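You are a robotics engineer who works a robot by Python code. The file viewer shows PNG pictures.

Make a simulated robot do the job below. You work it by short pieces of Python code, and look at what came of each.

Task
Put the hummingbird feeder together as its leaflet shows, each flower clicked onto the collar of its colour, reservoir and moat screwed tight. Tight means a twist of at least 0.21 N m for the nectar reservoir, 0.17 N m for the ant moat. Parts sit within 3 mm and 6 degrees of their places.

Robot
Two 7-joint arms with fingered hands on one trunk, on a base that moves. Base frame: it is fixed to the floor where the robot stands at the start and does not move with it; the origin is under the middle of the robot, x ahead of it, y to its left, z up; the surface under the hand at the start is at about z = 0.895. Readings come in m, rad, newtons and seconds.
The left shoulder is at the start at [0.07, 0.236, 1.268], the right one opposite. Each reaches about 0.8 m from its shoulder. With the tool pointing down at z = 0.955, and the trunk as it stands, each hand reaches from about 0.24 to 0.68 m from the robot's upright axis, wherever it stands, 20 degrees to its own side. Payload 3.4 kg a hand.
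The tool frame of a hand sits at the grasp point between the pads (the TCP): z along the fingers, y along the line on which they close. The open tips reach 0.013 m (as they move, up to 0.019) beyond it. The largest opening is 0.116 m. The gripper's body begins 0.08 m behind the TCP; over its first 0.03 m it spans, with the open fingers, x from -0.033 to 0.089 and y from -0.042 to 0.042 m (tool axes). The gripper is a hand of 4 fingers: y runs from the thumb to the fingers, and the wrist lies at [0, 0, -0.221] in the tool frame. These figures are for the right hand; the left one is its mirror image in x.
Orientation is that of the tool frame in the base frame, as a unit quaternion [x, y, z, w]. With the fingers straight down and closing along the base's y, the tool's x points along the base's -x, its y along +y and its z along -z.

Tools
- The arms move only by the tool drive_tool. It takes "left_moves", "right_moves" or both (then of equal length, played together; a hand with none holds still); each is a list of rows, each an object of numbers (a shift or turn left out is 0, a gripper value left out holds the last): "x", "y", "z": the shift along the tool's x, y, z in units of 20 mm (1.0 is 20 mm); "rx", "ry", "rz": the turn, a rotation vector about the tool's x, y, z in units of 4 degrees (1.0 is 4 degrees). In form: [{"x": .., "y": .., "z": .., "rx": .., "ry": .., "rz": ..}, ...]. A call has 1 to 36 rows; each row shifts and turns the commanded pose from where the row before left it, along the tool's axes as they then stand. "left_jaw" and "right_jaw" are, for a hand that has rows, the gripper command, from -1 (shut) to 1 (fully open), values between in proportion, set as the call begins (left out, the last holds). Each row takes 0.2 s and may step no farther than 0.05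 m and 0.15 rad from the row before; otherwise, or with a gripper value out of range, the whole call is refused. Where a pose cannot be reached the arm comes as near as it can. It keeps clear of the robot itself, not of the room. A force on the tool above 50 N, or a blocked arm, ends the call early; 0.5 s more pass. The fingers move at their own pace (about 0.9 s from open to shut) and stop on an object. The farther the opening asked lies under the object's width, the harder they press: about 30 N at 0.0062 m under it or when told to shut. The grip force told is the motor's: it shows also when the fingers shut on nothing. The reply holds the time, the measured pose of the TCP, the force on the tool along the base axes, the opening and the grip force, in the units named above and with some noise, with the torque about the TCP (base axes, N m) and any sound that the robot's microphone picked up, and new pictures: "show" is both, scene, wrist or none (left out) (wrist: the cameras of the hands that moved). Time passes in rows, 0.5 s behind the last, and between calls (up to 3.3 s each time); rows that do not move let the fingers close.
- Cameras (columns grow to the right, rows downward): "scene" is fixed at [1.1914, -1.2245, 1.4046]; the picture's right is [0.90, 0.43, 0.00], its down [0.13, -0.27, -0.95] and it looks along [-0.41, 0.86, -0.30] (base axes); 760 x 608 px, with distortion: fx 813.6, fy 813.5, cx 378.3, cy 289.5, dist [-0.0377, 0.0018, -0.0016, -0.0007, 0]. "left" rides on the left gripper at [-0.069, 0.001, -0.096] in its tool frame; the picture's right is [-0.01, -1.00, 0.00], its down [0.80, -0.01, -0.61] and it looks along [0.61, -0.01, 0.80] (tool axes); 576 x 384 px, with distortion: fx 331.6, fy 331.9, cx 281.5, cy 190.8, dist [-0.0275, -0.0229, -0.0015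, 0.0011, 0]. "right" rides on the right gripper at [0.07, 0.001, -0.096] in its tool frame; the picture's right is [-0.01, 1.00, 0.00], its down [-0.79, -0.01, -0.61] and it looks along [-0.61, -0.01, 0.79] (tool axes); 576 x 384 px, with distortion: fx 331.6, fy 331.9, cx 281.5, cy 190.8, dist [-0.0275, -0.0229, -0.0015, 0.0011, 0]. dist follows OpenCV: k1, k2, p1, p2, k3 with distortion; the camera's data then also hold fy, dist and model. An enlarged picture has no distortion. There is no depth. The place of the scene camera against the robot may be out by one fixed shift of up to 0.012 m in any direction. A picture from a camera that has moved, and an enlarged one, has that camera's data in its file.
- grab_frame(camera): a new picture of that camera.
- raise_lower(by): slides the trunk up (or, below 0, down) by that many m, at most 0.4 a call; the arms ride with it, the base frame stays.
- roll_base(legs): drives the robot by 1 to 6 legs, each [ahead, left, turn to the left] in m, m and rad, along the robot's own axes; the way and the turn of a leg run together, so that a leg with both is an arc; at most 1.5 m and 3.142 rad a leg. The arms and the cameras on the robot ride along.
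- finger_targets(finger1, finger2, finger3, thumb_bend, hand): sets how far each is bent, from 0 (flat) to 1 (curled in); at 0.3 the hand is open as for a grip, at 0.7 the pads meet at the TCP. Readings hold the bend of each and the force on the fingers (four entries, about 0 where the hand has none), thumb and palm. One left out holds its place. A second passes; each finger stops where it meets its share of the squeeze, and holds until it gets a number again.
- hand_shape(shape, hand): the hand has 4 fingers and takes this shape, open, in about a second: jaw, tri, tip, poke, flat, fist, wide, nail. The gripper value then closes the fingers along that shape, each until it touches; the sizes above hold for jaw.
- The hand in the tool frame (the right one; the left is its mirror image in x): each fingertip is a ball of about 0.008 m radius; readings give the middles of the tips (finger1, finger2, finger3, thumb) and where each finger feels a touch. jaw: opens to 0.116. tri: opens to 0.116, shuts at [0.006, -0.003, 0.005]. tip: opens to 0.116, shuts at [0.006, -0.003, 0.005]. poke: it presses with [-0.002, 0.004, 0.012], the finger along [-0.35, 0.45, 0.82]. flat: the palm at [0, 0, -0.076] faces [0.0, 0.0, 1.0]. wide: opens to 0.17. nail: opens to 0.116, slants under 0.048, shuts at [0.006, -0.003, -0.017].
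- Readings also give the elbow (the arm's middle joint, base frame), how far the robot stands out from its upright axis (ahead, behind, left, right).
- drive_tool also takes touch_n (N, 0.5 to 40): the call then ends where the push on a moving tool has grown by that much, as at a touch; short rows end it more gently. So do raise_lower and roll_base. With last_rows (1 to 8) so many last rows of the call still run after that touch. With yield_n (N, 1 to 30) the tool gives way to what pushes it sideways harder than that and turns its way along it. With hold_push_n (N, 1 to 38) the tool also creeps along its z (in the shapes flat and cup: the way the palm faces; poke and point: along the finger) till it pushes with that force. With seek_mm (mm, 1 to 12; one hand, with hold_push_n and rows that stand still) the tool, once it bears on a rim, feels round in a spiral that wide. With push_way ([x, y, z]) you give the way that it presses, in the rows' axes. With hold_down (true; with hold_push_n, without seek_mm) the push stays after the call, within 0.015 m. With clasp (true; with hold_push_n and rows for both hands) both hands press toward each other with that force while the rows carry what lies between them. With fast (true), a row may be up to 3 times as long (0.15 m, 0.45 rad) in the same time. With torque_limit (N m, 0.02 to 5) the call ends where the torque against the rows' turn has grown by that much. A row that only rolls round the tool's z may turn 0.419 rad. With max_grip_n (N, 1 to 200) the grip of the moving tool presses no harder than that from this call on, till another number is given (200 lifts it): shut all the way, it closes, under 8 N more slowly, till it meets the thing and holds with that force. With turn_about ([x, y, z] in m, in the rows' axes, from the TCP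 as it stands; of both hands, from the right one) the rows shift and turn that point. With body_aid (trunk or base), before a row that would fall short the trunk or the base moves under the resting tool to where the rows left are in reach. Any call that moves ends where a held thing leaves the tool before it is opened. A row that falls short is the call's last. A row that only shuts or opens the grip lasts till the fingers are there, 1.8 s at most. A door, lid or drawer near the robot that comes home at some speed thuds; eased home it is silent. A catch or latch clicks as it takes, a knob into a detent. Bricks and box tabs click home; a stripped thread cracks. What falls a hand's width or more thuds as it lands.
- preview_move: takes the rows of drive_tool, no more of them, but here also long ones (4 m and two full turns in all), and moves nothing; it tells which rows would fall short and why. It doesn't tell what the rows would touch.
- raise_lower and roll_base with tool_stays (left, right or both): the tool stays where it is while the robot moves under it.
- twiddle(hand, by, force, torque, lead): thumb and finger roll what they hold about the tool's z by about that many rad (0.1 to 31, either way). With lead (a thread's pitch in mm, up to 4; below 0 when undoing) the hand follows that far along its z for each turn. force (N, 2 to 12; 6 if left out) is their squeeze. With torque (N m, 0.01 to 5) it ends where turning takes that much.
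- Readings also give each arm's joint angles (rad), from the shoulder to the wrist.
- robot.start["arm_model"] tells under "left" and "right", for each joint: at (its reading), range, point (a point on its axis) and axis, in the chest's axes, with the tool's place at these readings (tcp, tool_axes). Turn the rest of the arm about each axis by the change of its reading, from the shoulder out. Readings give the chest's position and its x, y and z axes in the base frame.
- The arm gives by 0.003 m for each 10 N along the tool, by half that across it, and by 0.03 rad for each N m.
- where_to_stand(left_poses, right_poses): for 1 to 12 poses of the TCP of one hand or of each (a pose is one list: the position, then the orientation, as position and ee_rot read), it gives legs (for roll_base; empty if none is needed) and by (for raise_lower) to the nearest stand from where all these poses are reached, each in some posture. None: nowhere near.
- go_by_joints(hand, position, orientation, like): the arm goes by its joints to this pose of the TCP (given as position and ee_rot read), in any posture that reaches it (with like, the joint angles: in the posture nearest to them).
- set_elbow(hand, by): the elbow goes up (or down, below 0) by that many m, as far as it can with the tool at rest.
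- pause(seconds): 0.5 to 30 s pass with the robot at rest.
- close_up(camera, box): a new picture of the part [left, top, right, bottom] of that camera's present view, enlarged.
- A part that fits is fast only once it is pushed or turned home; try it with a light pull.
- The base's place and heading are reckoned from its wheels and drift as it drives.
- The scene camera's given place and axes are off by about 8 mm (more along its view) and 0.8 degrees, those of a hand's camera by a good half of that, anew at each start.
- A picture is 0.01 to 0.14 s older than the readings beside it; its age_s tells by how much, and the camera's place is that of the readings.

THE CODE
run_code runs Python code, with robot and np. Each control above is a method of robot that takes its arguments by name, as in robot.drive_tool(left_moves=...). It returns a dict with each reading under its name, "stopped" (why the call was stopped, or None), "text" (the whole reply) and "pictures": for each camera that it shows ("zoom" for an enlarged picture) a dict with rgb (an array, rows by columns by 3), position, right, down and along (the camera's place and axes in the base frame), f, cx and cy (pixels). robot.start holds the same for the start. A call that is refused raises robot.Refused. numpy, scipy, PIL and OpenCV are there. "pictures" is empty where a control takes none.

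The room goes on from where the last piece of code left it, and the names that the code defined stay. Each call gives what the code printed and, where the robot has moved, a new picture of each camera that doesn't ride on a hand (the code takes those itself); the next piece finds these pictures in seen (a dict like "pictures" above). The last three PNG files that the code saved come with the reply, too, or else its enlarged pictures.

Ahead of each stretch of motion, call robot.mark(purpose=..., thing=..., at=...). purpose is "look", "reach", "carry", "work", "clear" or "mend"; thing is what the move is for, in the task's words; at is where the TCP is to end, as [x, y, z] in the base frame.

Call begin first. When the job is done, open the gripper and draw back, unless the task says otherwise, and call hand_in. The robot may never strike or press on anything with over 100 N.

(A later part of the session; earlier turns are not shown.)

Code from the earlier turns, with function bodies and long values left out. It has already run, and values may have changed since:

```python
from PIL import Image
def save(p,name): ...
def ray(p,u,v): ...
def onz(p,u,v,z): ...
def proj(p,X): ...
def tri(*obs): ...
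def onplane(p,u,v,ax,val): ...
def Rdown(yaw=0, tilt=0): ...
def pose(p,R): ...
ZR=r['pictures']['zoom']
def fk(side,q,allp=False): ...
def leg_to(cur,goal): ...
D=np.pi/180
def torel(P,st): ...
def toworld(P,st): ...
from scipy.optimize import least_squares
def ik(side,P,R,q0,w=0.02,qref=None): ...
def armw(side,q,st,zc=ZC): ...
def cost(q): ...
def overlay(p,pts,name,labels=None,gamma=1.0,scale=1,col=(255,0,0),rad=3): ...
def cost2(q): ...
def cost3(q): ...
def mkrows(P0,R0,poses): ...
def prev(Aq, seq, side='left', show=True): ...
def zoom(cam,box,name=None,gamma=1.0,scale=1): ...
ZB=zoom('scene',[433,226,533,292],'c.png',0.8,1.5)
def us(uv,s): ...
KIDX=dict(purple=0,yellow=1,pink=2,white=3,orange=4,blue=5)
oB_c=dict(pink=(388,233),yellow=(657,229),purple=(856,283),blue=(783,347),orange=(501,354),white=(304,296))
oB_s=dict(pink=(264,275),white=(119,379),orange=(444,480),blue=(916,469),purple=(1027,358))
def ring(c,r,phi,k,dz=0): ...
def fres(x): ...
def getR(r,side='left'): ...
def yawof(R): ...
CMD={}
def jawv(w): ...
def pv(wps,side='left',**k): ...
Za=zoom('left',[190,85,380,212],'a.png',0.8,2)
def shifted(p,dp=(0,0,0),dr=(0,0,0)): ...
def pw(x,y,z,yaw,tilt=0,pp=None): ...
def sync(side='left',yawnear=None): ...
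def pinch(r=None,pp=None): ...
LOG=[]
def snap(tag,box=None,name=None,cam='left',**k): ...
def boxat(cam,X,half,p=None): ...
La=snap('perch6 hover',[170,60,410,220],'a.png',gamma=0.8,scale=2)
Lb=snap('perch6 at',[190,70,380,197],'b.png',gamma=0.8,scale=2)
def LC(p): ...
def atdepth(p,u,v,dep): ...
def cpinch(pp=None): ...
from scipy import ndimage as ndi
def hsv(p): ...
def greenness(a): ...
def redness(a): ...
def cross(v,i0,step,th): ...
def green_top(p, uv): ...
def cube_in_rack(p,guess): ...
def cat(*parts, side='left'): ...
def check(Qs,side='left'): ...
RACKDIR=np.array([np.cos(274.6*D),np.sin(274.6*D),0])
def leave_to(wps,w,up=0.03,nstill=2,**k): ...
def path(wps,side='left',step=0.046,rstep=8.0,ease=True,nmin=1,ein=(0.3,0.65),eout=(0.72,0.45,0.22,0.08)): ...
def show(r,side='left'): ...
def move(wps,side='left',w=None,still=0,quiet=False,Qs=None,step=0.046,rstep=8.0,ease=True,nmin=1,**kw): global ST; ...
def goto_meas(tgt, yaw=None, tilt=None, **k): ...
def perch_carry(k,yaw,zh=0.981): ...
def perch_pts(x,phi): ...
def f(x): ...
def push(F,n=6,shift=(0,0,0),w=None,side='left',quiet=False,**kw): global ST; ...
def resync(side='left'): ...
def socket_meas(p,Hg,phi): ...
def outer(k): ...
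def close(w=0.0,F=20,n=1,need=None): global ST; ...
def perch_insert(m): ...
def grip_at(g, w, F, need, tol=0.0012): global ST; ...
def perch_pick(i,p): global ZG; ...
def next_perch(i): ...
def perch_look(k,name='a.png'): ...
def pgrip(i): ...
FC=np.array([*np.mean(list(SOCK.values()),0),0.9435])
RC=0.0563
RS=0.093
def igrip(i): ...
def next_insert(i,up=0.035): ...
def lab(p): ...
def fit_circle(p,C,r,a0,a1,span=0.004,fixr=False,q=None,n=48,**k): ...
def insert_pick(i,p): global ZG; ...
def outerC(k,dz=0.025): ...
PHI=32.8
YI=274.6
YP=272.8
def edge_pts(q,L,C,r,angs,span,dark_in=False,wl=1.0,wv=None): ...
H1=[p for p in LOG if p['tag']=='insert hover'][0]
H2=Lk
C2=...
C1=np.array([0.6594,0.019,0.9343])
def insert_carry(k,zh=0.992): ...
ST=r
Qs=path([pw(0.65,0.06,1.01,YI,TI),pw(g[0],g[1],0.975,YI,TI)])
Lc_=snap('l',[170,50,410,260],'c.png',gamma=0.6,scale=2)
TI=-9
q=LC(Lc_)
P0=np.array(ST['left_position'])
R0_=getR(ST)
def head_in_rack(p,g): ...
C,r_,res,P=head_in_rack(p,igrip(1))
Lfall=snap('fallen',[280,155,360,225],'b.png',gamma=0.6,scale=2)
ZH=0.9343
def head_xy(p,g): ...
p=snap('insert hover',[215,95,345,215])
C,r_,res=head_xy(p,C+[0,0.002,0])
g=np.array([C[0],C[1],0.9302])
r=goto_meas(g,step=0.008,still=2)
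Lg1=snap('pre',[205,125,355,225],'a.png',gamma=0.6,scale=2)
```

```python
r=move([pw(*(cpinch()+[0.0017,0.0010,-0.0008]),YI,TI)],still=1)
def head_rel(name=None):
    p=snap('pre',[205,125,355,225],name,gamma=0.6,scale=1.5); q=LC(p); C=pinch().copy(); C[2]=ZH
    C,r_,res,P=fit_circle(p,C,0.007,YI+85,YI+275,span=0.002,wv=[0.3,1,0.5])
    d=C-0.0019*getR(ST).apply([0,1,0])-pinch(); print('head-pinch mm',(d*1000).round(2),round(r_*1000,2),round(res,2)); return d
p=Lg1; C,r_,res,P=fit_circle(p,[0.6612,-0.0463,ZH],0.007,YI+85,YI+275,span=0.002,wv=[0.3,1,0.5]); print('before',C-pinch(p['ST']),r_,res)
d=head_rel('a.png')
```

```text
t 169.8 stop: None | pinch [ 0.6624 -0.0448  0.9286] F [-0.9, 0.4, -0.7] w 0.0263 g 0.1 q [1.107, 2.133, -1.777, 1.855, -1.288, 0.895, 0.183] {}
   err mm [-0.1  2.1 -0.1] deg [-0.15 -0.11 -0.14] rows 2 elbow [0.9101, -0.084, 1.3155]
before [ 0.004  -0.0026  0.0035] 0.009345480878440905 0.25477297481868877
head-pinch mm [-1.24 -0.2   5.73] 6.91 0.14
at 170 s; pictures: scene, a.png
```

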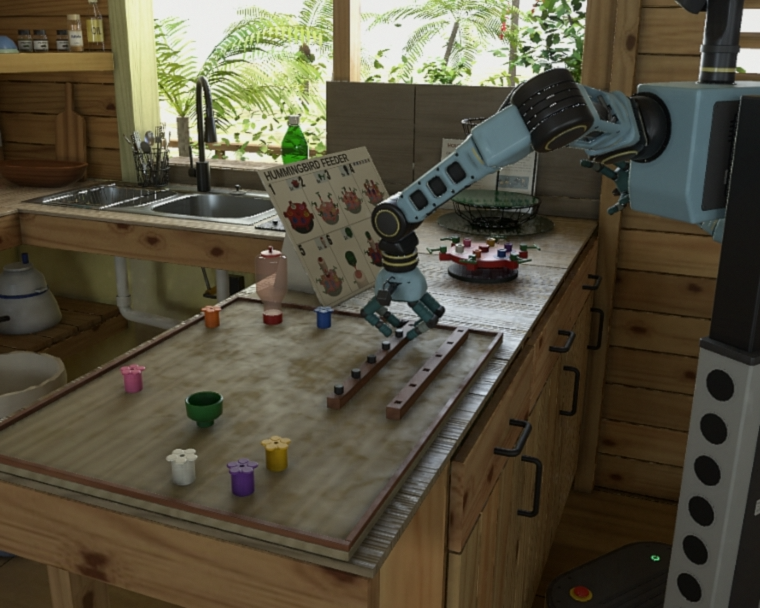

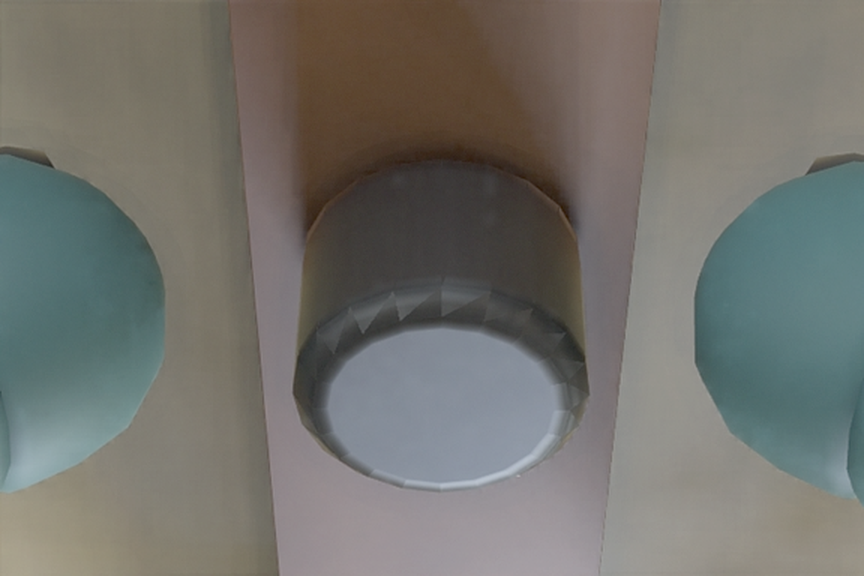

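```python
r=close(0.0,5,need=3.5); print(r.get('left_touch'))
G1=snap('grip',[205,125,355,225],gamma=0.6)
robot.mark(purpose='carry',thing='black insert',at=[0.583,0.468,0.95])
r=move([pw(*(cpinch()+[0,0,0.007]),YI,TI)],step=0.004,still=2); print(r['left_fingertips'],r.get('left_touch'),r['left_finger forces'])
G2=snap('grip',[205,125,355,225],gamma=0.6); Sg=snap('s',boxat('scene',g+[0,0,0.008],25),'b.png',cam='scene',gamma=0.6,scale=1.3)
r=robot.pause(seconds=2.5); ST=r; show(r); print(r['left_fingertips'],r.get('left_touch'),r['left_finger forces'])
G3=snap('grip',[205,125,355,225],gamma=0.6); Sg=snap('s',boxat('scene',g+[0,0,0.008],25),'c.png',cam='scene',gamma=0.6,scale=1.3)
def strip(ps,name,gamma=0.6,axis=1):
    a=np.concatenate([p['rgb'] for p in ps],axis)/255.; Image.fromarray((a**gamma*255).astype(np.uint8)).save(name)
strip([G1,G2,G3],'a.png')
```

```text
t 171.0 stop: None | pinch [ 0.6624 -0.0446  0.9289] F [-0.1, -0.3, 0.6] w 0.0078 g 5.2 q [1.107, 2.133, -1.775, 1.855, -1.288, 0.895, 0.183] {'left_mean force': [-0.31, 0.14, 0.92]}
   tips [[-0.0198, 0.0155, -0.0174], [0.019, 0.0073, -0.0167], [0.0183, -0.0063, -0.0166], [-0.0191, -0.015, -0.0181]] [0.2, 0.1, 0.0, 0.0, 1.1, 0.0]
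[None, None, None, [-0.019, -0.0101, -0.0132]]
t 171.9 stop: None | pinch [ 0.6614 -0.0446  0.9363] F [-0.4, 0.3, 0.4] w 0.0072 g 2.8 q [1.103, 2.145, -1.754, 1.864, -1.285, 0.913, 0.183] {'left_mean force': [-0.05, -0.44, 0.09]}
   err mm [-1.1  2.3  0.6] deg [-0.15 -0.11 -0.14] rows 4 elbow [0.9111, -0.0819, 1.3154]
[[-0.0184, 0.0132, -0.0176], [0.0195, 0.007, -0.0177], [0.0186, -0.0076, -0.0186], [-0.0192, -0.0127, -0.0184]] [[-0.0163, 0.0071, -0.0167], None, None, [-0.0173, -0.0072, -0.0172]] [2.6, 0.0, 0.0, 0.0, 2.5, 0.0]
t 174.4 stop: None | pinch [ 0.6614 -0.0446  0.9362] F [0.0, 0.0, -0.6] w 0.0072 g 2.7 q [1.105, 2.145, -1.756, 1.864, -1.285, 0.915, 0.183] {'left_mean force': [-0.2, -0.06, -0.2]}
[[-0.0184, 0.0132, -0.0176], [0.0195, 0.007, -0.0177], [0.0186, -0.0076, -0.0186], [-0.0192, -0.0127, -0.0184]] [[-0.0173, 0.0076, -0.0166], None, None, [-0.0175, -0.0072, -0.0168]] [2.6, 0.0, 0.1, 0.1, 2.4, 0.0]
at 174 s; pictures: scene, b.png, c.png, a.png
```

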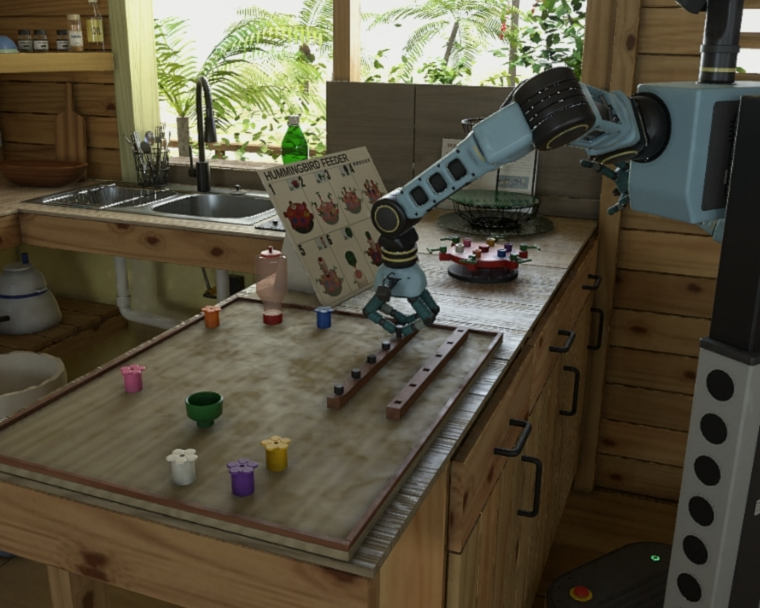

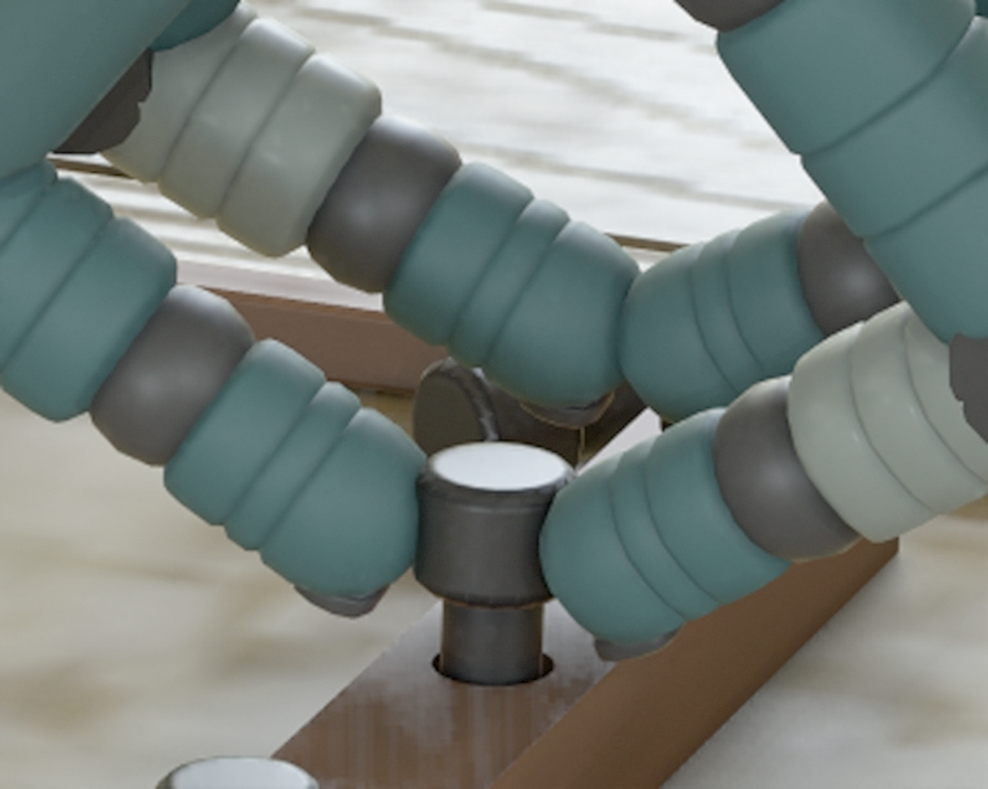

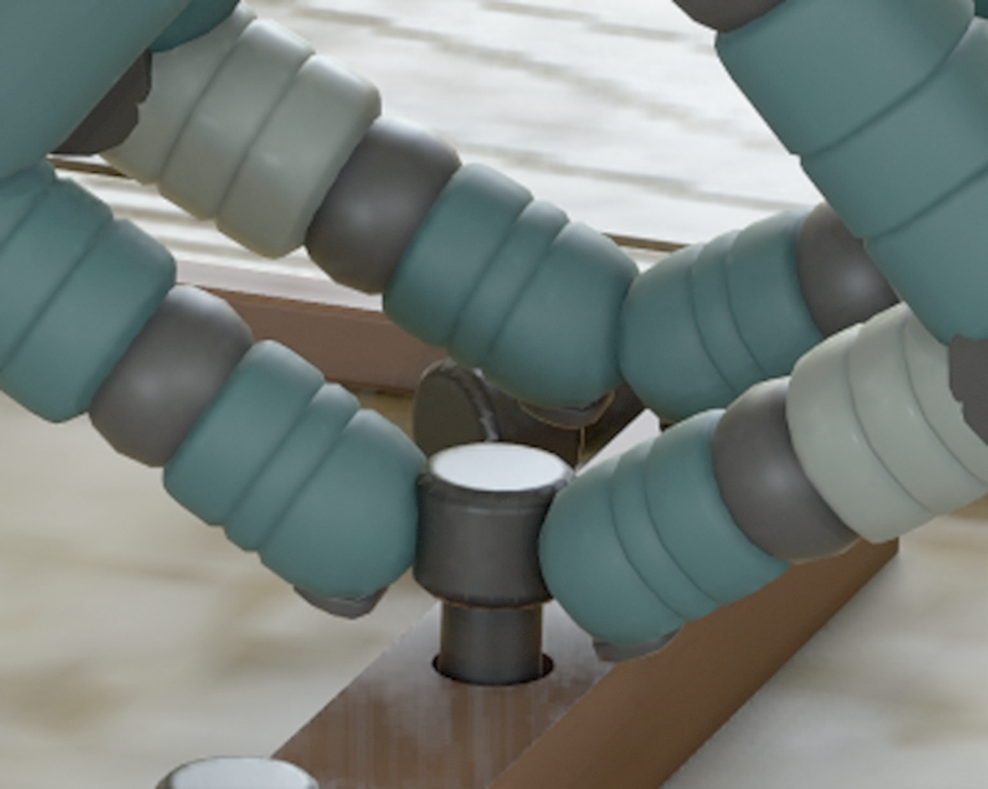

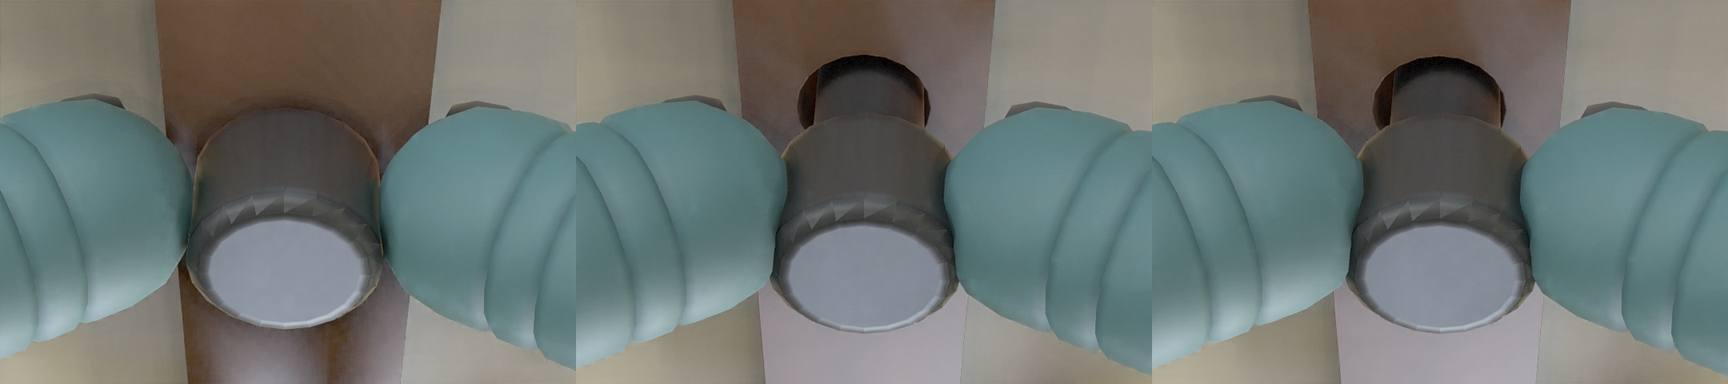

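```python
def insert_carry(k,zh=0.988):
    S=ring(FC,RC,PHI*D,k); c=cpinch(); y0=CMD['left']['yaw']
    robot.mark(purpose='carry',thing='black insert',at=[float(v) for v in pw(S[0],S[1],0.966,YP,TI)[:3]])
    e=np.array(pw(S[0],S[1]-0.012,1.005,YP,TI)); s0=np.array(pw(c[0],c[1]+0.004,0.968,y0,TI))
    mid=np.array(pw((c[0]+S[0])/2,0.30,1.003,YP,TI))
    Qs=cat(([pw(c[0],c[1],0.950,y0,TI)],dict(step=0.007,ease=False)),([tuple(s0),tuple(mid),tuple(e),pw(S[0],S[1],zh,YP,TI)],dict(ein=(0.25,0.5,0.75),step=0.042)))
    check(Qs); r=move(None,Qs=Qs,still=2); assert r['stopped'] is None; print(r.get('left_touch')); return r
r=insert_carry(3,zh=0.990)
Lq=snap('insert over',[205,80,355,220],'a.png',gamma=0.6,scale=2); Sq,Rq=outerC(3)
```

```text
t 177.7 stop: stopped in row 15 (left hand): the held thing left the tool; the comma | pinch [0.629  0.2618 1.0007] F [0.8, -0.2, 0.3] w 0.0 g 2.9 q [1.082, 1.491, -1.274, 2.143, -1.656, 1.288, 1.253] {'heard': 'thud'}
   err mm [  45.6 -187.7   10.6] deg [-0.24 -0.07  0.12] rows 22 elbow [0.761, -0.0192, 1.2501]
Traceback (most recent call last):
  File "code70", line 9, in <module>
    r=insert_carry(3,zh=0.990)
  File "code70", line 8, in insert_carry
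    check(Qs); r=move(None,Qs=Qs,still=2); assert r['stopped'] is None; print(r.get('left_touch')); return r
                                                  ^^^^^^^^^^^^^^^^^^^^
AssertionError
at 178 s; pictures: scene
```

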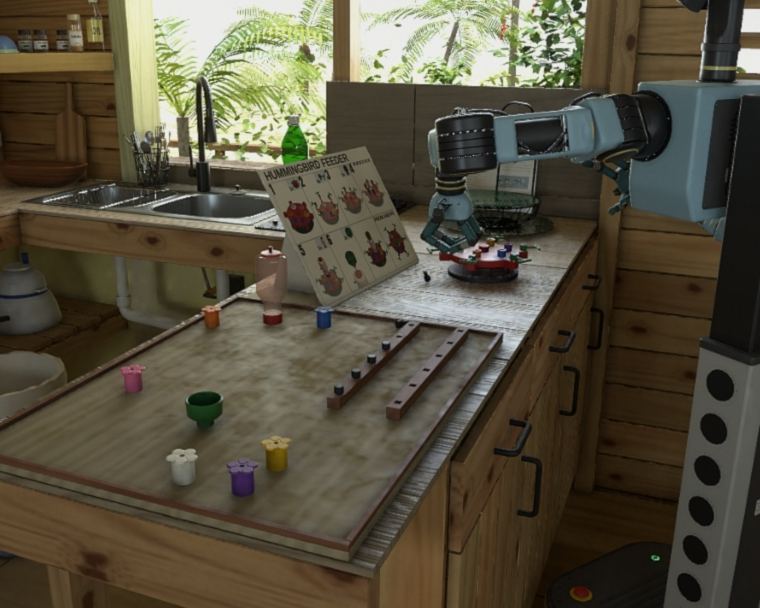

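```python
sync(yawnear=274); print(ST['text'].split('right_position')[0])
Sa=snap('s',[400,240,480,300],'a.png',cam='scene',gamma=0.6,scale=1.3)
Ra=snap('r',None,'b.png',cam='right')
La_=snap('l',None,'c.png');
```

```text
time: 177.7
left_position: [0.6279, 0.2832, 0.9863]
left_ee_rot: [0.687, 0.723, 0.053, -0.055]
left_contact_force: [0.8, -0.2, 0.3]
left_wrist_torque: [0.03, 0.03, 0.01]
left_grip_width: 0.0
left_gripper_force: 2.9
left_shape: nail
left_bend: [0.76, 0.76, 0.76, 0.53]
left_finger forces: [0.0, 0.0, 0.1, 0.1, 0.0, 0.0]
left_fingertips: [[-0.019, 0.0075, -0.0173], [0.0189, 0.0059, -0.0158], [0.0194, -0.0058, -0.0163], [-0.0196, -0.0073, -0.0169]]
left_joint angles: [1.082, 1.491, -1.274, 2.143, -1.656, 1.288, 1.253]
left_elbow: [0.761, -0.0192, 1.2501]
at 178 s; pictures: a.png, b.png, c.png
```

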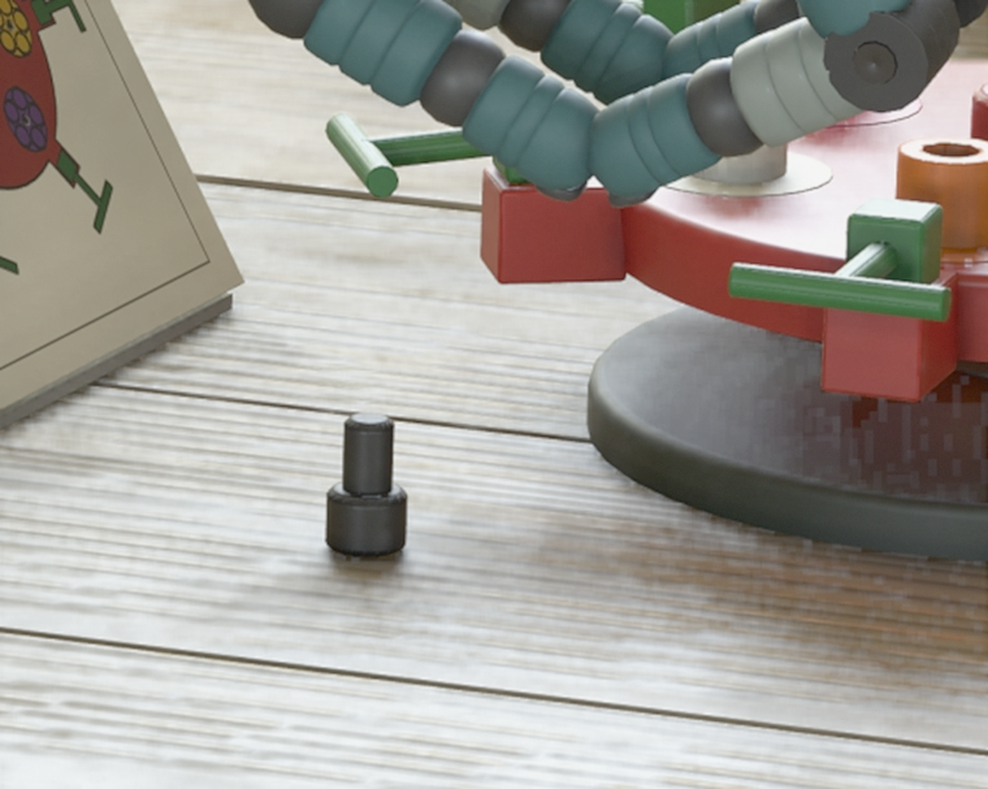

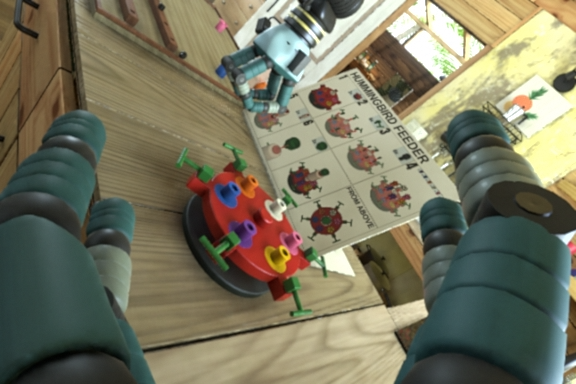

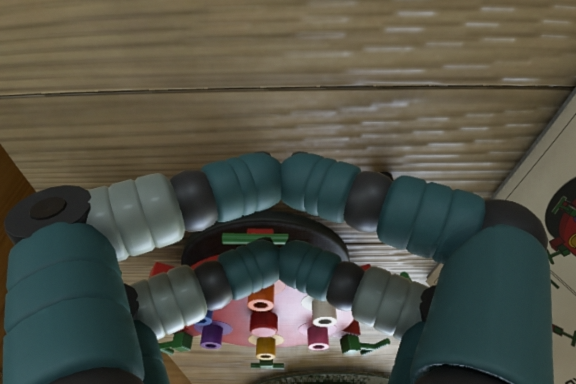

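```python
# scene camera corrected to the present frame, from points measured by the hand
pairs=[]
for n,uv in oB_c.items(): pairs.append((ZB,us(uv,1.5),ring(FC,RC,PHI*D,KIDX[n],0.0165)))
for n,uv in oB_s.items(): pairs.append((ZB,us(uv,1.5),ring(FC,RS,PHI*D,KIDX[n])))
for i,uv in enumerate([(384,90),(335,135),(282,183),(225,236),(163,293),(95,356)]): pairs+= [(ZR,uv,np.array([0.6567,0.0180,0.9348])+RACKDIR*0.062*i)]*2
for i,uv in enumerate([(583,104),(541,151),(495,201),(446,257),(392,317),(333,385)]): pairs+= [(ZR,uv,np.array([0.7480,0.0245,0.940])+RACKDIR*0.062*i)]*2
def sres(x):
    o=[]
    for p,uv,X in pairs:
        q=shifted(p,x[:3],x[3:]); o+=list((proj(q,X)-uv)/p['f']*np.linalg.norm(X-p['position'])*1000)
    return np.r_[o,x[:3]/0.05,x[3:]/0.03]
s=least_squares(sres,np.zeros(6)); SCX=s.x; print(SCX,np.std(s.fun),np.abs(s.fun).max())
def SC(p): return shifted(p,SCX[:3],SCX[3:])
print('#2 base',onz(SC(Sa),*us((366,545),1.3),0.895),'tip',onz(SC(Sa),*us((369,420),1.3),0.919))
print('foot front',onz(SC(ZB),*us((570,736),1.5),0.895),'foot left/right',onz(SC(ZB),*us((167,612),1.5),0.895),onz(SC(ZB),*us((969,640),1.5),0.895))
q=LC(Lfall)
for z in (0.910,0.912): print('#1 stem end',onz(q,*us((403,540),2),z),'shoulder',onz(q,*us((535,415),2),z),'rim foot',onz(q,*us((300,563),2),z-0.007),'rack corner',onz(q,*us((270,493),2),0.9245),'stem d',np.linalg.norm(onz(q,*us((458,398),2),z)-onz(q,*us((553,510),2),z)))
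p=snap('l',[345,150,425,205],'a.png',gamma=0.6)
```

```text
[ 0.0125 -0.0147 -0.0115 -0.0028 -0.0088 -0.0031] 0.45817672564292866 1.2519827035562732
#2 base [0.552  0.3534 0.895 ] tip [0.5532 0.3508 0.919 ]
foot front [0.6609 0.3946 0.895 ] foot left/right [0.5607 0.4383 0.895 ] [0.7105 0.4907 0.895 ]
#1 stem end [0.6362 0.0519 0.91  ] shoulder [0.6298 0.0404 0.91  ] rim foot [0.6413 0.0619 0.903 ] rack corner [0.6468 0.0336 0.9245] stem d 0.011559683868064401
#1 stem end [0.6366 0.0498 0.912 ] shoulder [0.6302 0.0384 0.912 ] rim foot [0.6416 0.0598 0.905 ] rack corner [0.6468 0.0336 0.9245] stem d 0.01141053483600411
at 178 s; pictures: a.png
```

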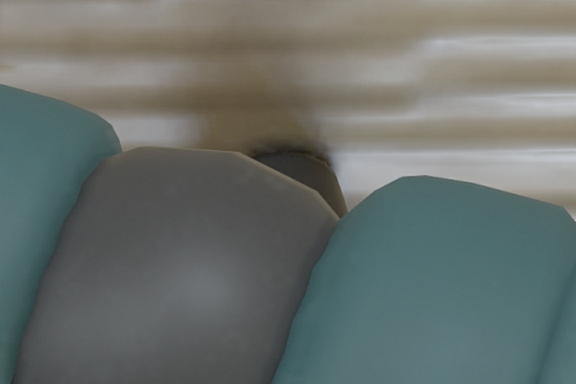

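```python
ZT=0.898
print(onz(LC(p),293,150,ZT),onz(SC(Sa),*us((366,545),1.3),ZT),tri((LC(p),293,150),(SC(Sa),*us((366,552),1.3))))
NEAR_N=np.array([-0.019,0,-0.0175]); FAR_N=np.array([0.019,0,-0.0175]); NEAR_T=np.array([-0.019,0,0.005]); FAR_T=np.array([0.019,0,0.005])
PP=FAR_N
U2=np.array([0.556,0.343,0.916])
robot.mark(purpose='mend',thing='black insert',at=[float(v) for v in pw(*U2,241,9)[:3]])
Qs=path([pw(0.56,0.325,0.99,248,5),pw(U2[0]-0.003,U2[1]-0.005,0.945,241,9)]); check(Qs)
r=move(None,Qs=Qs,w=0.024,still=2); print(r['left_fingertips'])
Lu=snap('l',[205,150,355,290],'a.png',gamma=0.6,scale=2); Su=snap('s',[395,225,495,300],'b.png',cam='scene',gamma=0.6,scale=1.4)
```

```text
[0.5521 0.3473 0.898 ] [0.5557 0.3444 0.898 ] (array([0.5518, 0.3505, 0.8947]), [np.float64(0.001303976971846432), np.float64(0.0013039769718465456)])
t 180.5 stop: None | pinch [0.5502 0.3416 0.945 ] F [-0.8, -0.5, -1.0] w 0.024 g 0.1 q [1.133, 1.0, -1.36, 1.637, -1.937, 1.531, 0.691] {'left_mean force': [-0.24, 0.11, -0.12]}
   err mm [-2.8  3.5  0. ] deg [-0.28 -0.24  0.03] rows 11 elbow [0.6966, 0.0853, 1.2007]
[[-0.019, 0.0199, -0.0177], [0.0191, 0.0203, -0.0168], [0.0191, -0.0197, -0.0177], [-0.0193, -0.0205, -0.0166]]
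at 181 s; pictures: scene, a.png, b.png
```

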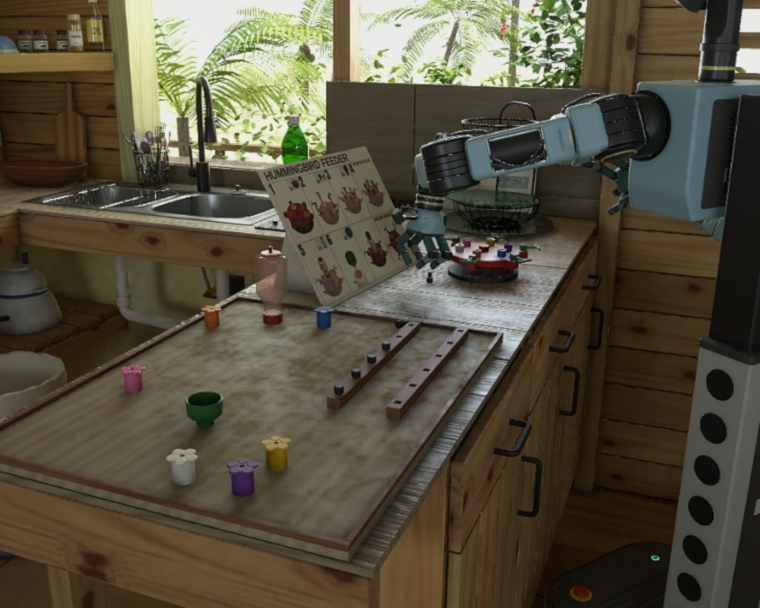

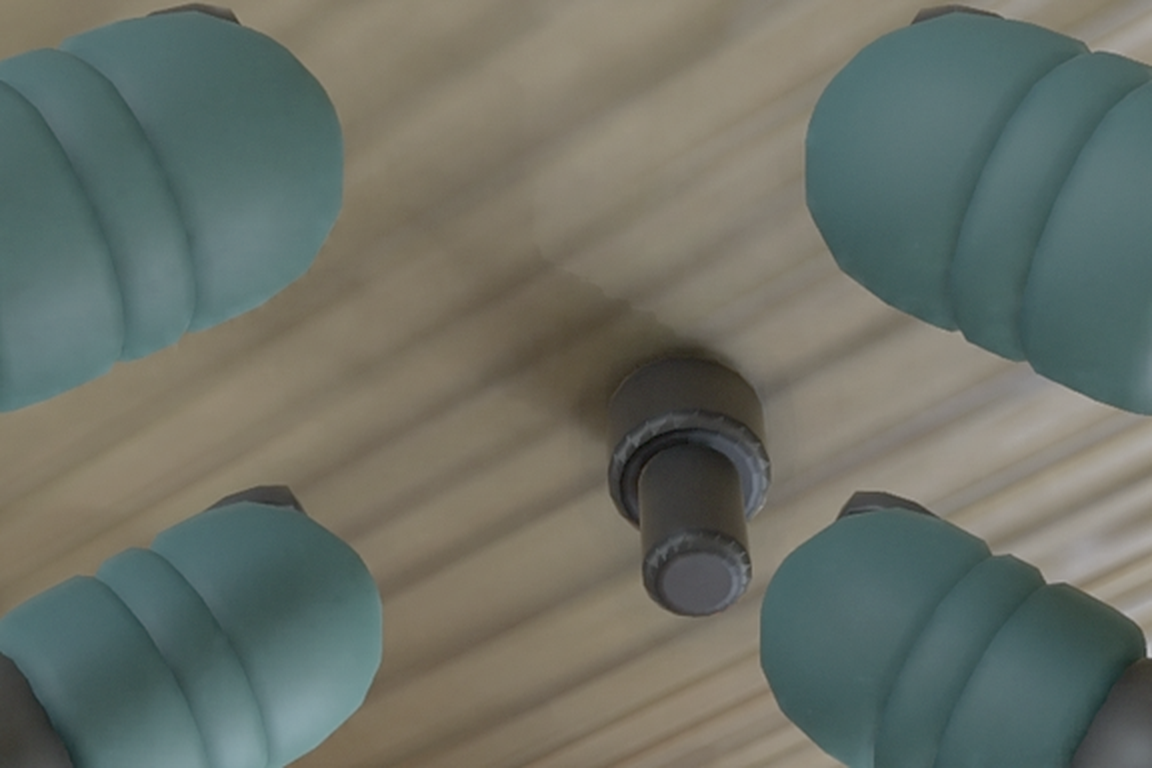

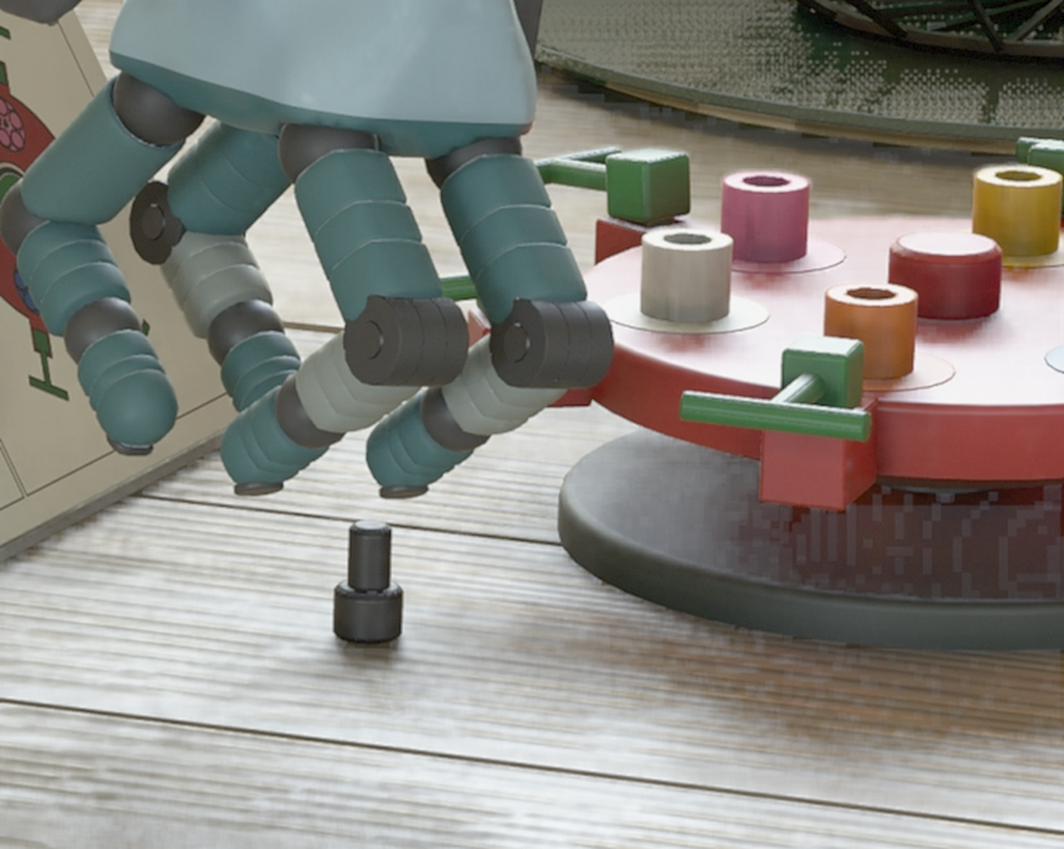

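```python
q=LC(Lu); print('pred far mid',(proj(q,pinch())+0.5)*2-0.5,'near mid',(proj(q,pinch(pp=NEAR_N))+0.5)*2-0.5)
X,e=tri((q,*us((697,583),2)),(SC(Su),*us((370,527),1.4))); print(X,e)
for z in (0.917,0.92,0.923):
    a=onz(q,*us((608,468),2),z-0.015);b=onz(q,*us((772,474),2),z-0.015); print(z,onz(q,*us((697,583),2),z),np.linalg.norm(a-b),np.linalg.norm(onz(q,*us((642,570),2),z-0.001)-onz(q,*us((751,574),2),z-0.001)))
print('len',[onz(SC(Su),*us(uv,1.4),0.9)[2] for uv in [(370,527)]], np.linalg.norm(onplane(SC(Su),*us((370,527),1.4),1,X[1])-onplane(SC(Su),*us((368,633),1.4),1,X[1])))
fm=atdepth(q,*us((571,631),2),(pinch()-q['position'])@q['along']); print('far mid seen, tool',getR(ST).inv().apply(fm-ST['left_position']))
```

```text
pred far mid [603.073  668.2742] near mid [615.1172 178.3776]
[0.5504 0.3589 0.9169] [np.float64(0.0008167372661988578), np.float64(0.0008167372661988259)]
0.917 [0.551  0.3595 0.917 ] 0.01444335208992166 0.008853016394511944
0.92 [0.55   0.3572 0.92  ] 0.01411013495867863 0.008624129121362472
0.923 [0.5491 0.355  0.923 ] 0.013776917827435379 0.008395241848212944
len [np.float64(0.9)] 0.022877544919908316
far mid seen, tool [ 0.0172  0.002  -0.0161]
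at 181 s; pictures: none, as the robot has not moved
```

```python
E=[]
for p in LOG:
    if abs(p['f']-0)>0 and np.linalg.norm(p['position']-np.array(p['ST']['left_position']))<0.13:
        R=getR(p['ST']); E.append(np.r_[R.inv().apply(p['position']-p['ST']['left_position']),R.inv().apply(p['right']),R.inv().apply(p['along'])])
E=np.array(E); print(len(E),'\n',E.mean(0),'\n',E.std(0))
CT=E.mean(0); al=CT[6:]/np.linalg.norm(CT[6:]); ri=CT[3:6]-al*(CT[3:6]@al); ri/=np.linalg.norm(ri); CAM0=dict(position=CT[:3],right=ri,along=al,down=np.cross(al,ri))
def TC(p,x=None):
    # the picture's camera in the tool frame
    q=dict(p); q.update(CAM0); x=CX if x is None else x; return shifted(q,x[:3],x[3:6])
CX=np.r_[0,-0.005,0,0,0,0]
def ball_edges(p,c,sgn,rad=0.0082):
    q=TC(p); L=lab(p); uv=proj(q,c); rp=rad*p['f']/((c-q['position'])@q['along']); out=[]; H,W=L.shape[:2]
    for a in np.linspace(-62,35,18)*D:
        e=np.array([sgn*np.cos(a),np.sin(a)]); t=np.linspace(0.65,1.4,80)*rp; P=uv+np.outer(t,e)
        if P.min()<1 or P[:,0].max()>W-2 or P[:,1].max()>H-2: continue
        v=ndi.map_coordinates(L[...,1],[P[:,1],P[:,0]],order=1)+0.6*ndi.map_coordinates(L[...,2],[P[:,1],P[:,0]],order=1)
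        g=ndi.gaussian_filter1d(np.gradient(v),1); out.append(P[np.argmax(g)])
    return np.array(out)
Za['ST']=dict(left_shape='tip',left_grip_width=0.0326,left_fingertips=[[-0.0196,0.0255,0.0046],[0.0197,0.0257,0.0052],[0.0189,-0.0255,0.0046],[-0.0188,-0.0246,0.005]])
cal=[(La,0.034),(Lb,0.034),(H1,0.034),(H2,0.034),(Lc_,0.026),(Lu,0.024),(Lg1,0.026)]
OB=[]
for p,w in cal:
    z=0.005 if p['ST']['left_shape']=='tip' else -0.0174
    for x_ in (-0.019,0.019):
        for sy in (1,-1):
            c=np.array([x_,sy*(w/2+0.008),z]); P=ball_edges(p,c,sy)
            if len(P)>=7: OB.append((p,c,P))
def bres(x):
    o=[]
    for p,c,P in OB:
        q=TC(p,x); d=np.c_[(P[:,0]-p['cx'])/p['f'],(P[:,1]-p['cy'])/p['f'],np.ones(len(P))]@np.array([q['right'],q['down'],q['along']]); d/=np.linalg.norm(d,axis=1)[:,None]
        o+=list((np.linalg.norm(np.cross(c-q['position'],d),axis=1)-x[6])*1000)
    return np.r_[o,x[:3]/0.006*0.3,x[3:6]/0.008*0.3,(x[6]-0.008)/0.0003*0.3]
s=least_squares(bres,np.r_[CX,0.008],loss='cauchy',f_scale=0.25,x_scale=0.001); print(s.x,np.median(np.abs(s.fun)))
i=0
for p,c,P in OB:
    print(c,len(P),np.median(s.fun[i:i+len(P)]).round(2),s.fun[i:i+len(P)].std().round(2)); i+=len(P)
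CXn=s.x[:6]
```

```text
55 
 [-0.0697  0.0008 -0.0957 -0.0097 -1.      0.0002  0.6067 -0.0057  0.7949] 
 [0.0009 0.0009 0.0008 0.0014 0.     0.0017 0.0013 0.0018 0.001 ]
[ 0.0012 -0.0055 -0.0021 -0.0126 -0.0032  0.0001  0.0078] 0.09772054175015465
[-0.019  0.025  0.005] 18 -0.12 0.05
[-0.019 -0.025  0.005] 18 0.02 0.79
[-0.019  0.025  0.005] 18 -0.09 0.07
[-0.019 -0.025  0.005] 18 -0.02 0.07
[-0.019  0.025  0.005] 18 0.3 0.07
[-0.019 -0.025  0.005] 18 -0.59 0.28
[-0.019  0.025  0.005] 18 0.2 0.14
[-0.019 -0.025  0.005] 18 0.25 0.06
[-0.019   0.021  -0.0174] 18 -0.06 0.06
[-0.019  -0.021  -0.0174] 18 0.03 0.09
[-0.019   0.02   -0.0174] 16 0.12 0.07
[-0.019  -0.02   -0.0174] 16 0.04 0.13
[ 0.019   0.02   -0.0174] 18 -0.11 0.06
[ 0.019  -0.02   -0.0174] 17 -0.06 0.06
[-0.019   0.021  -0.0174] 18 0.01 0.05
[-0.019  -0.021  -0.0174] 18 -0.01 0.07
at 181 s; pictures: none, as the robot has not moved
```

```python
CX=CXn
def WC(p):
    q=TC(p); R=getR(p['ST']); P=np.array(p['ST']['left_position'])
    for k in ('right','down','along'): q[k]=R.apply(q[k])
    q['position']=P+R.apply(q['position']); return q
LCold=LC
for nm,a,b in [('head',proj(LCold(H1),C1),proj(LCold(H2),C2)),('corner +x',us((151,122),1.6),us((368,416),1.6)),('corner -x',us((185,328),1.6),us((591,419),1.6))]:
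    print(nm,tri((WC(H1),*a),(WC(H2),*b)))
LC=WC
def size_fit(p,uv,wpx,d):  # point from its apparent width
    return atdepth(WC(p),*uv,d*p['f']/wpx)
g1=[p for p in LOG if p['tag']=='grip' and p['ST']['left_shape']=='tip'][-1]
X=size_fit(g1,us((429,412),1.5),246/1.5,0.014); print('grip 1 head rim - pinch',(X-pinch(g1['ST'],NEAR_T))*1000)
X=size_fit(Lg1,us((527,517),2),388/2,0.014); print('pre grip 2',(X-pinch(Lg1['ST'],NEAR_N))*1000,X)
X=size_fit(G1,(286,256),197,0.014); print('grip 2',(X-pinch(G1['ST'],NEAR_N))*1000,X)
X=size_fit(Lu,us((690,471),2),164/2,0.014); print('#2 shoulder',X, onz(WC(Lu),*us((697,583),2),X[2]+0.015))
print(tri((WC(Lu),*us((697,583),2)),(SC(Su),*us((370,527),1.4))))
```

```text
head (array([0.6565, 0.0171, 0.9324]), [np.float64(0.0002037977921482039), np.float64(0.00020379779214813195)])
corner +x (array([0.6656, 0.0381, 0.9232]), [np.float64(0.000565682055890492), np.float64(0.000565682055890582)])
corner -x (array([0.6455, 0.0366, 0.9232]), [np.float64(0.0004254886014182897), np.float64(0.0004254886014182822)])
grip 1 head rim - pinch [ 0.3795 -2.7624  3.665 ]
pre grip 2 [ 1.5911 -0.0125  4.6339] [ 0.6611 -0.0474  0.9354]
grip 2 [ 0.0381 -1.2822  5.4566] [ 0.6625 -0.0459  0.9343]
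#2 shoulder [0.5476 0.357  0.9103] [0.5475 0.3566 0.9253]
(array([0.5494, 0.3624, 0.9162]), [np.float64(0.0014127310023080426), np.float64(0.0014127310023080166)])
at 181 s; pictures: none, as the robot has not moved
```

```python
g=onz(WC(Lu),*us((697,583),2),0.9188); g[2]=0.915; print(g)
resync(); r=move([pw(g[0],g[1],0.932,241,9),pw(*g,241,9)],step=0.01,still=2,ease=False)
Lv=snap('l',[215,215,335,295],'a.png',gamma=0.6,scale=2); Sv=snap('s',[410,255,450,287],'b.png',cam='scene',gamma=0.6,scale=1.4)
print((proj(WC(Lv),pinch())+0.5)*2-0.5)
```

```text
[0.5497 0.3617 0.915 ]
t 182.0 stop: None | pinch [0.552  0.3594 0.9131] F [-0.4, -0.2, -0.2] w 0.024 g 0.1 q [1.114, 0.913, -1.407, 1.546, -1.967, 1.47, 0.71] {'left_mean force': [0.26, -0.34, -0.3]}
   err mm [ 2.4 -2.4 -1.9] deg [-0.27 -0.23  0.18] rows 7 elbow [0.6952, 0.1069, 1.1909]
[615.0746 492.0338]
at 182 s; pictures: scene, a.png, b.png
```

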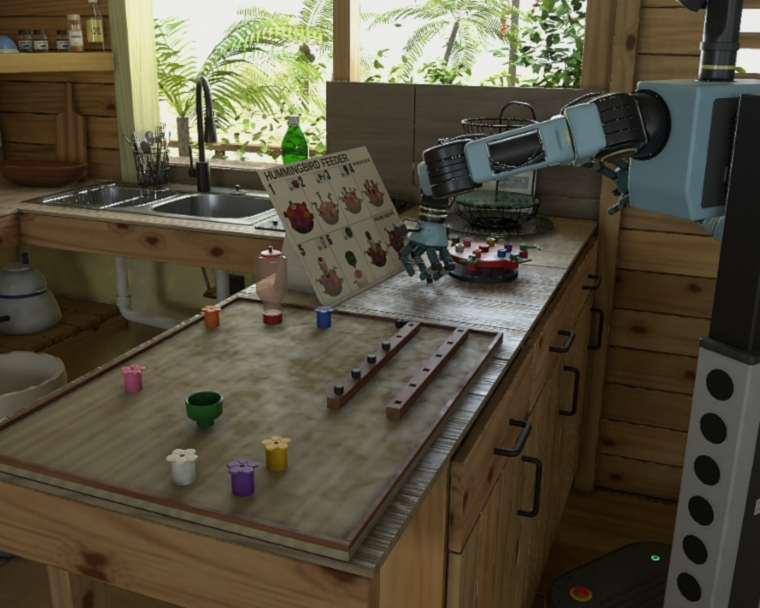

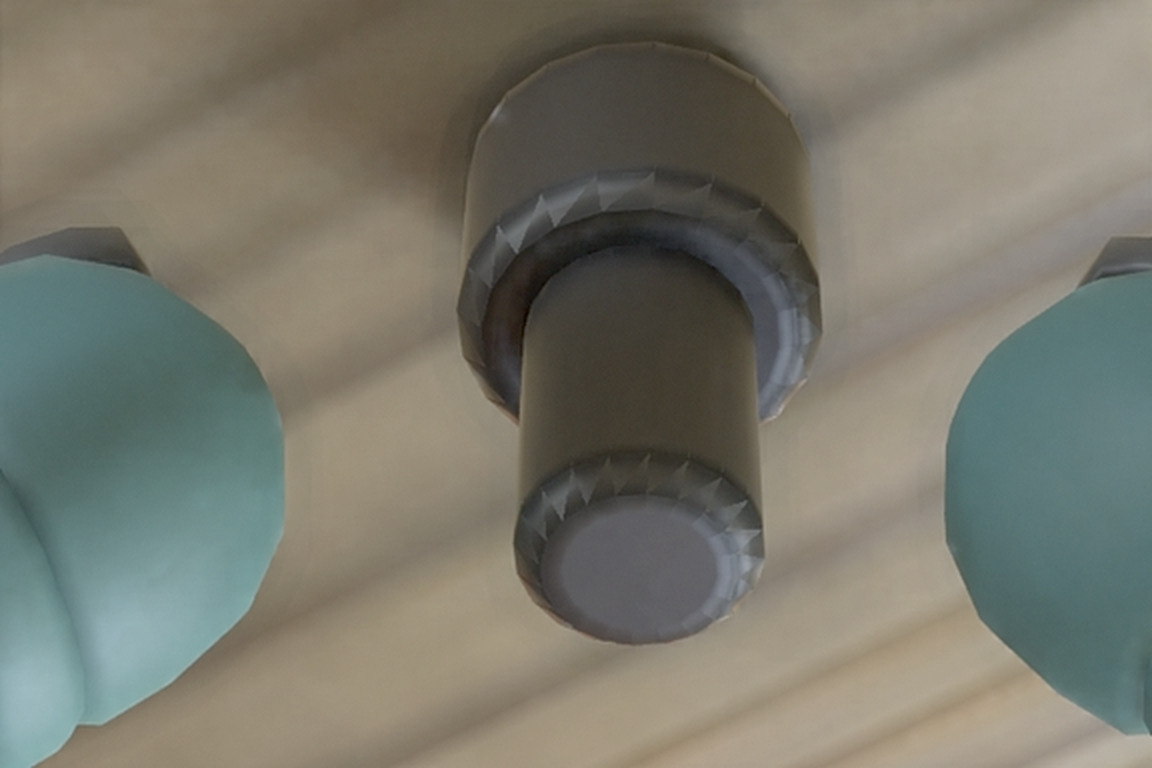

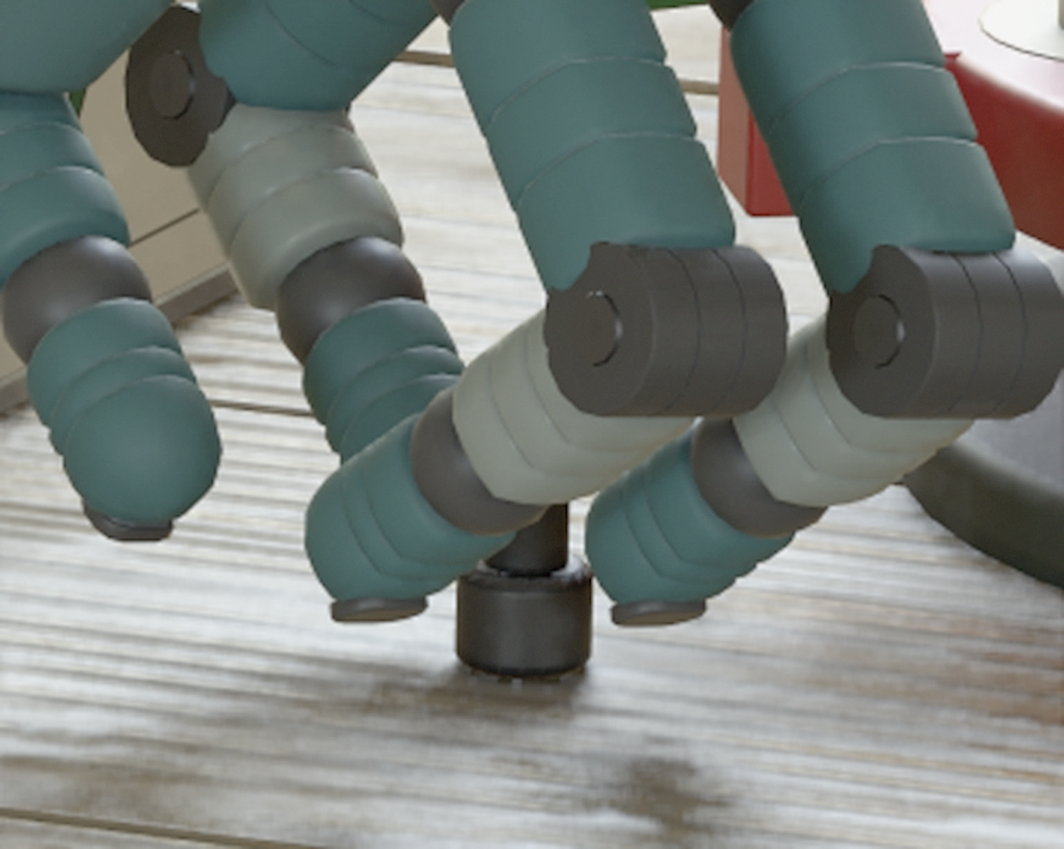

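```python
import inspect
p=snap('pre2',None,'a.png')
p=snap('pre2z',[200,200,350,300],'b.png',scale=2)
pr=snap('r',boxat('right',[0.56,0.37,0.92],70),'c.png',cam='right')
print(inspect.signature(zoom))
```

```text
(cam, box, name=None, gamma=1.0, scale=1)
at 182 s; pictures: a.png, b.png, c.png
```

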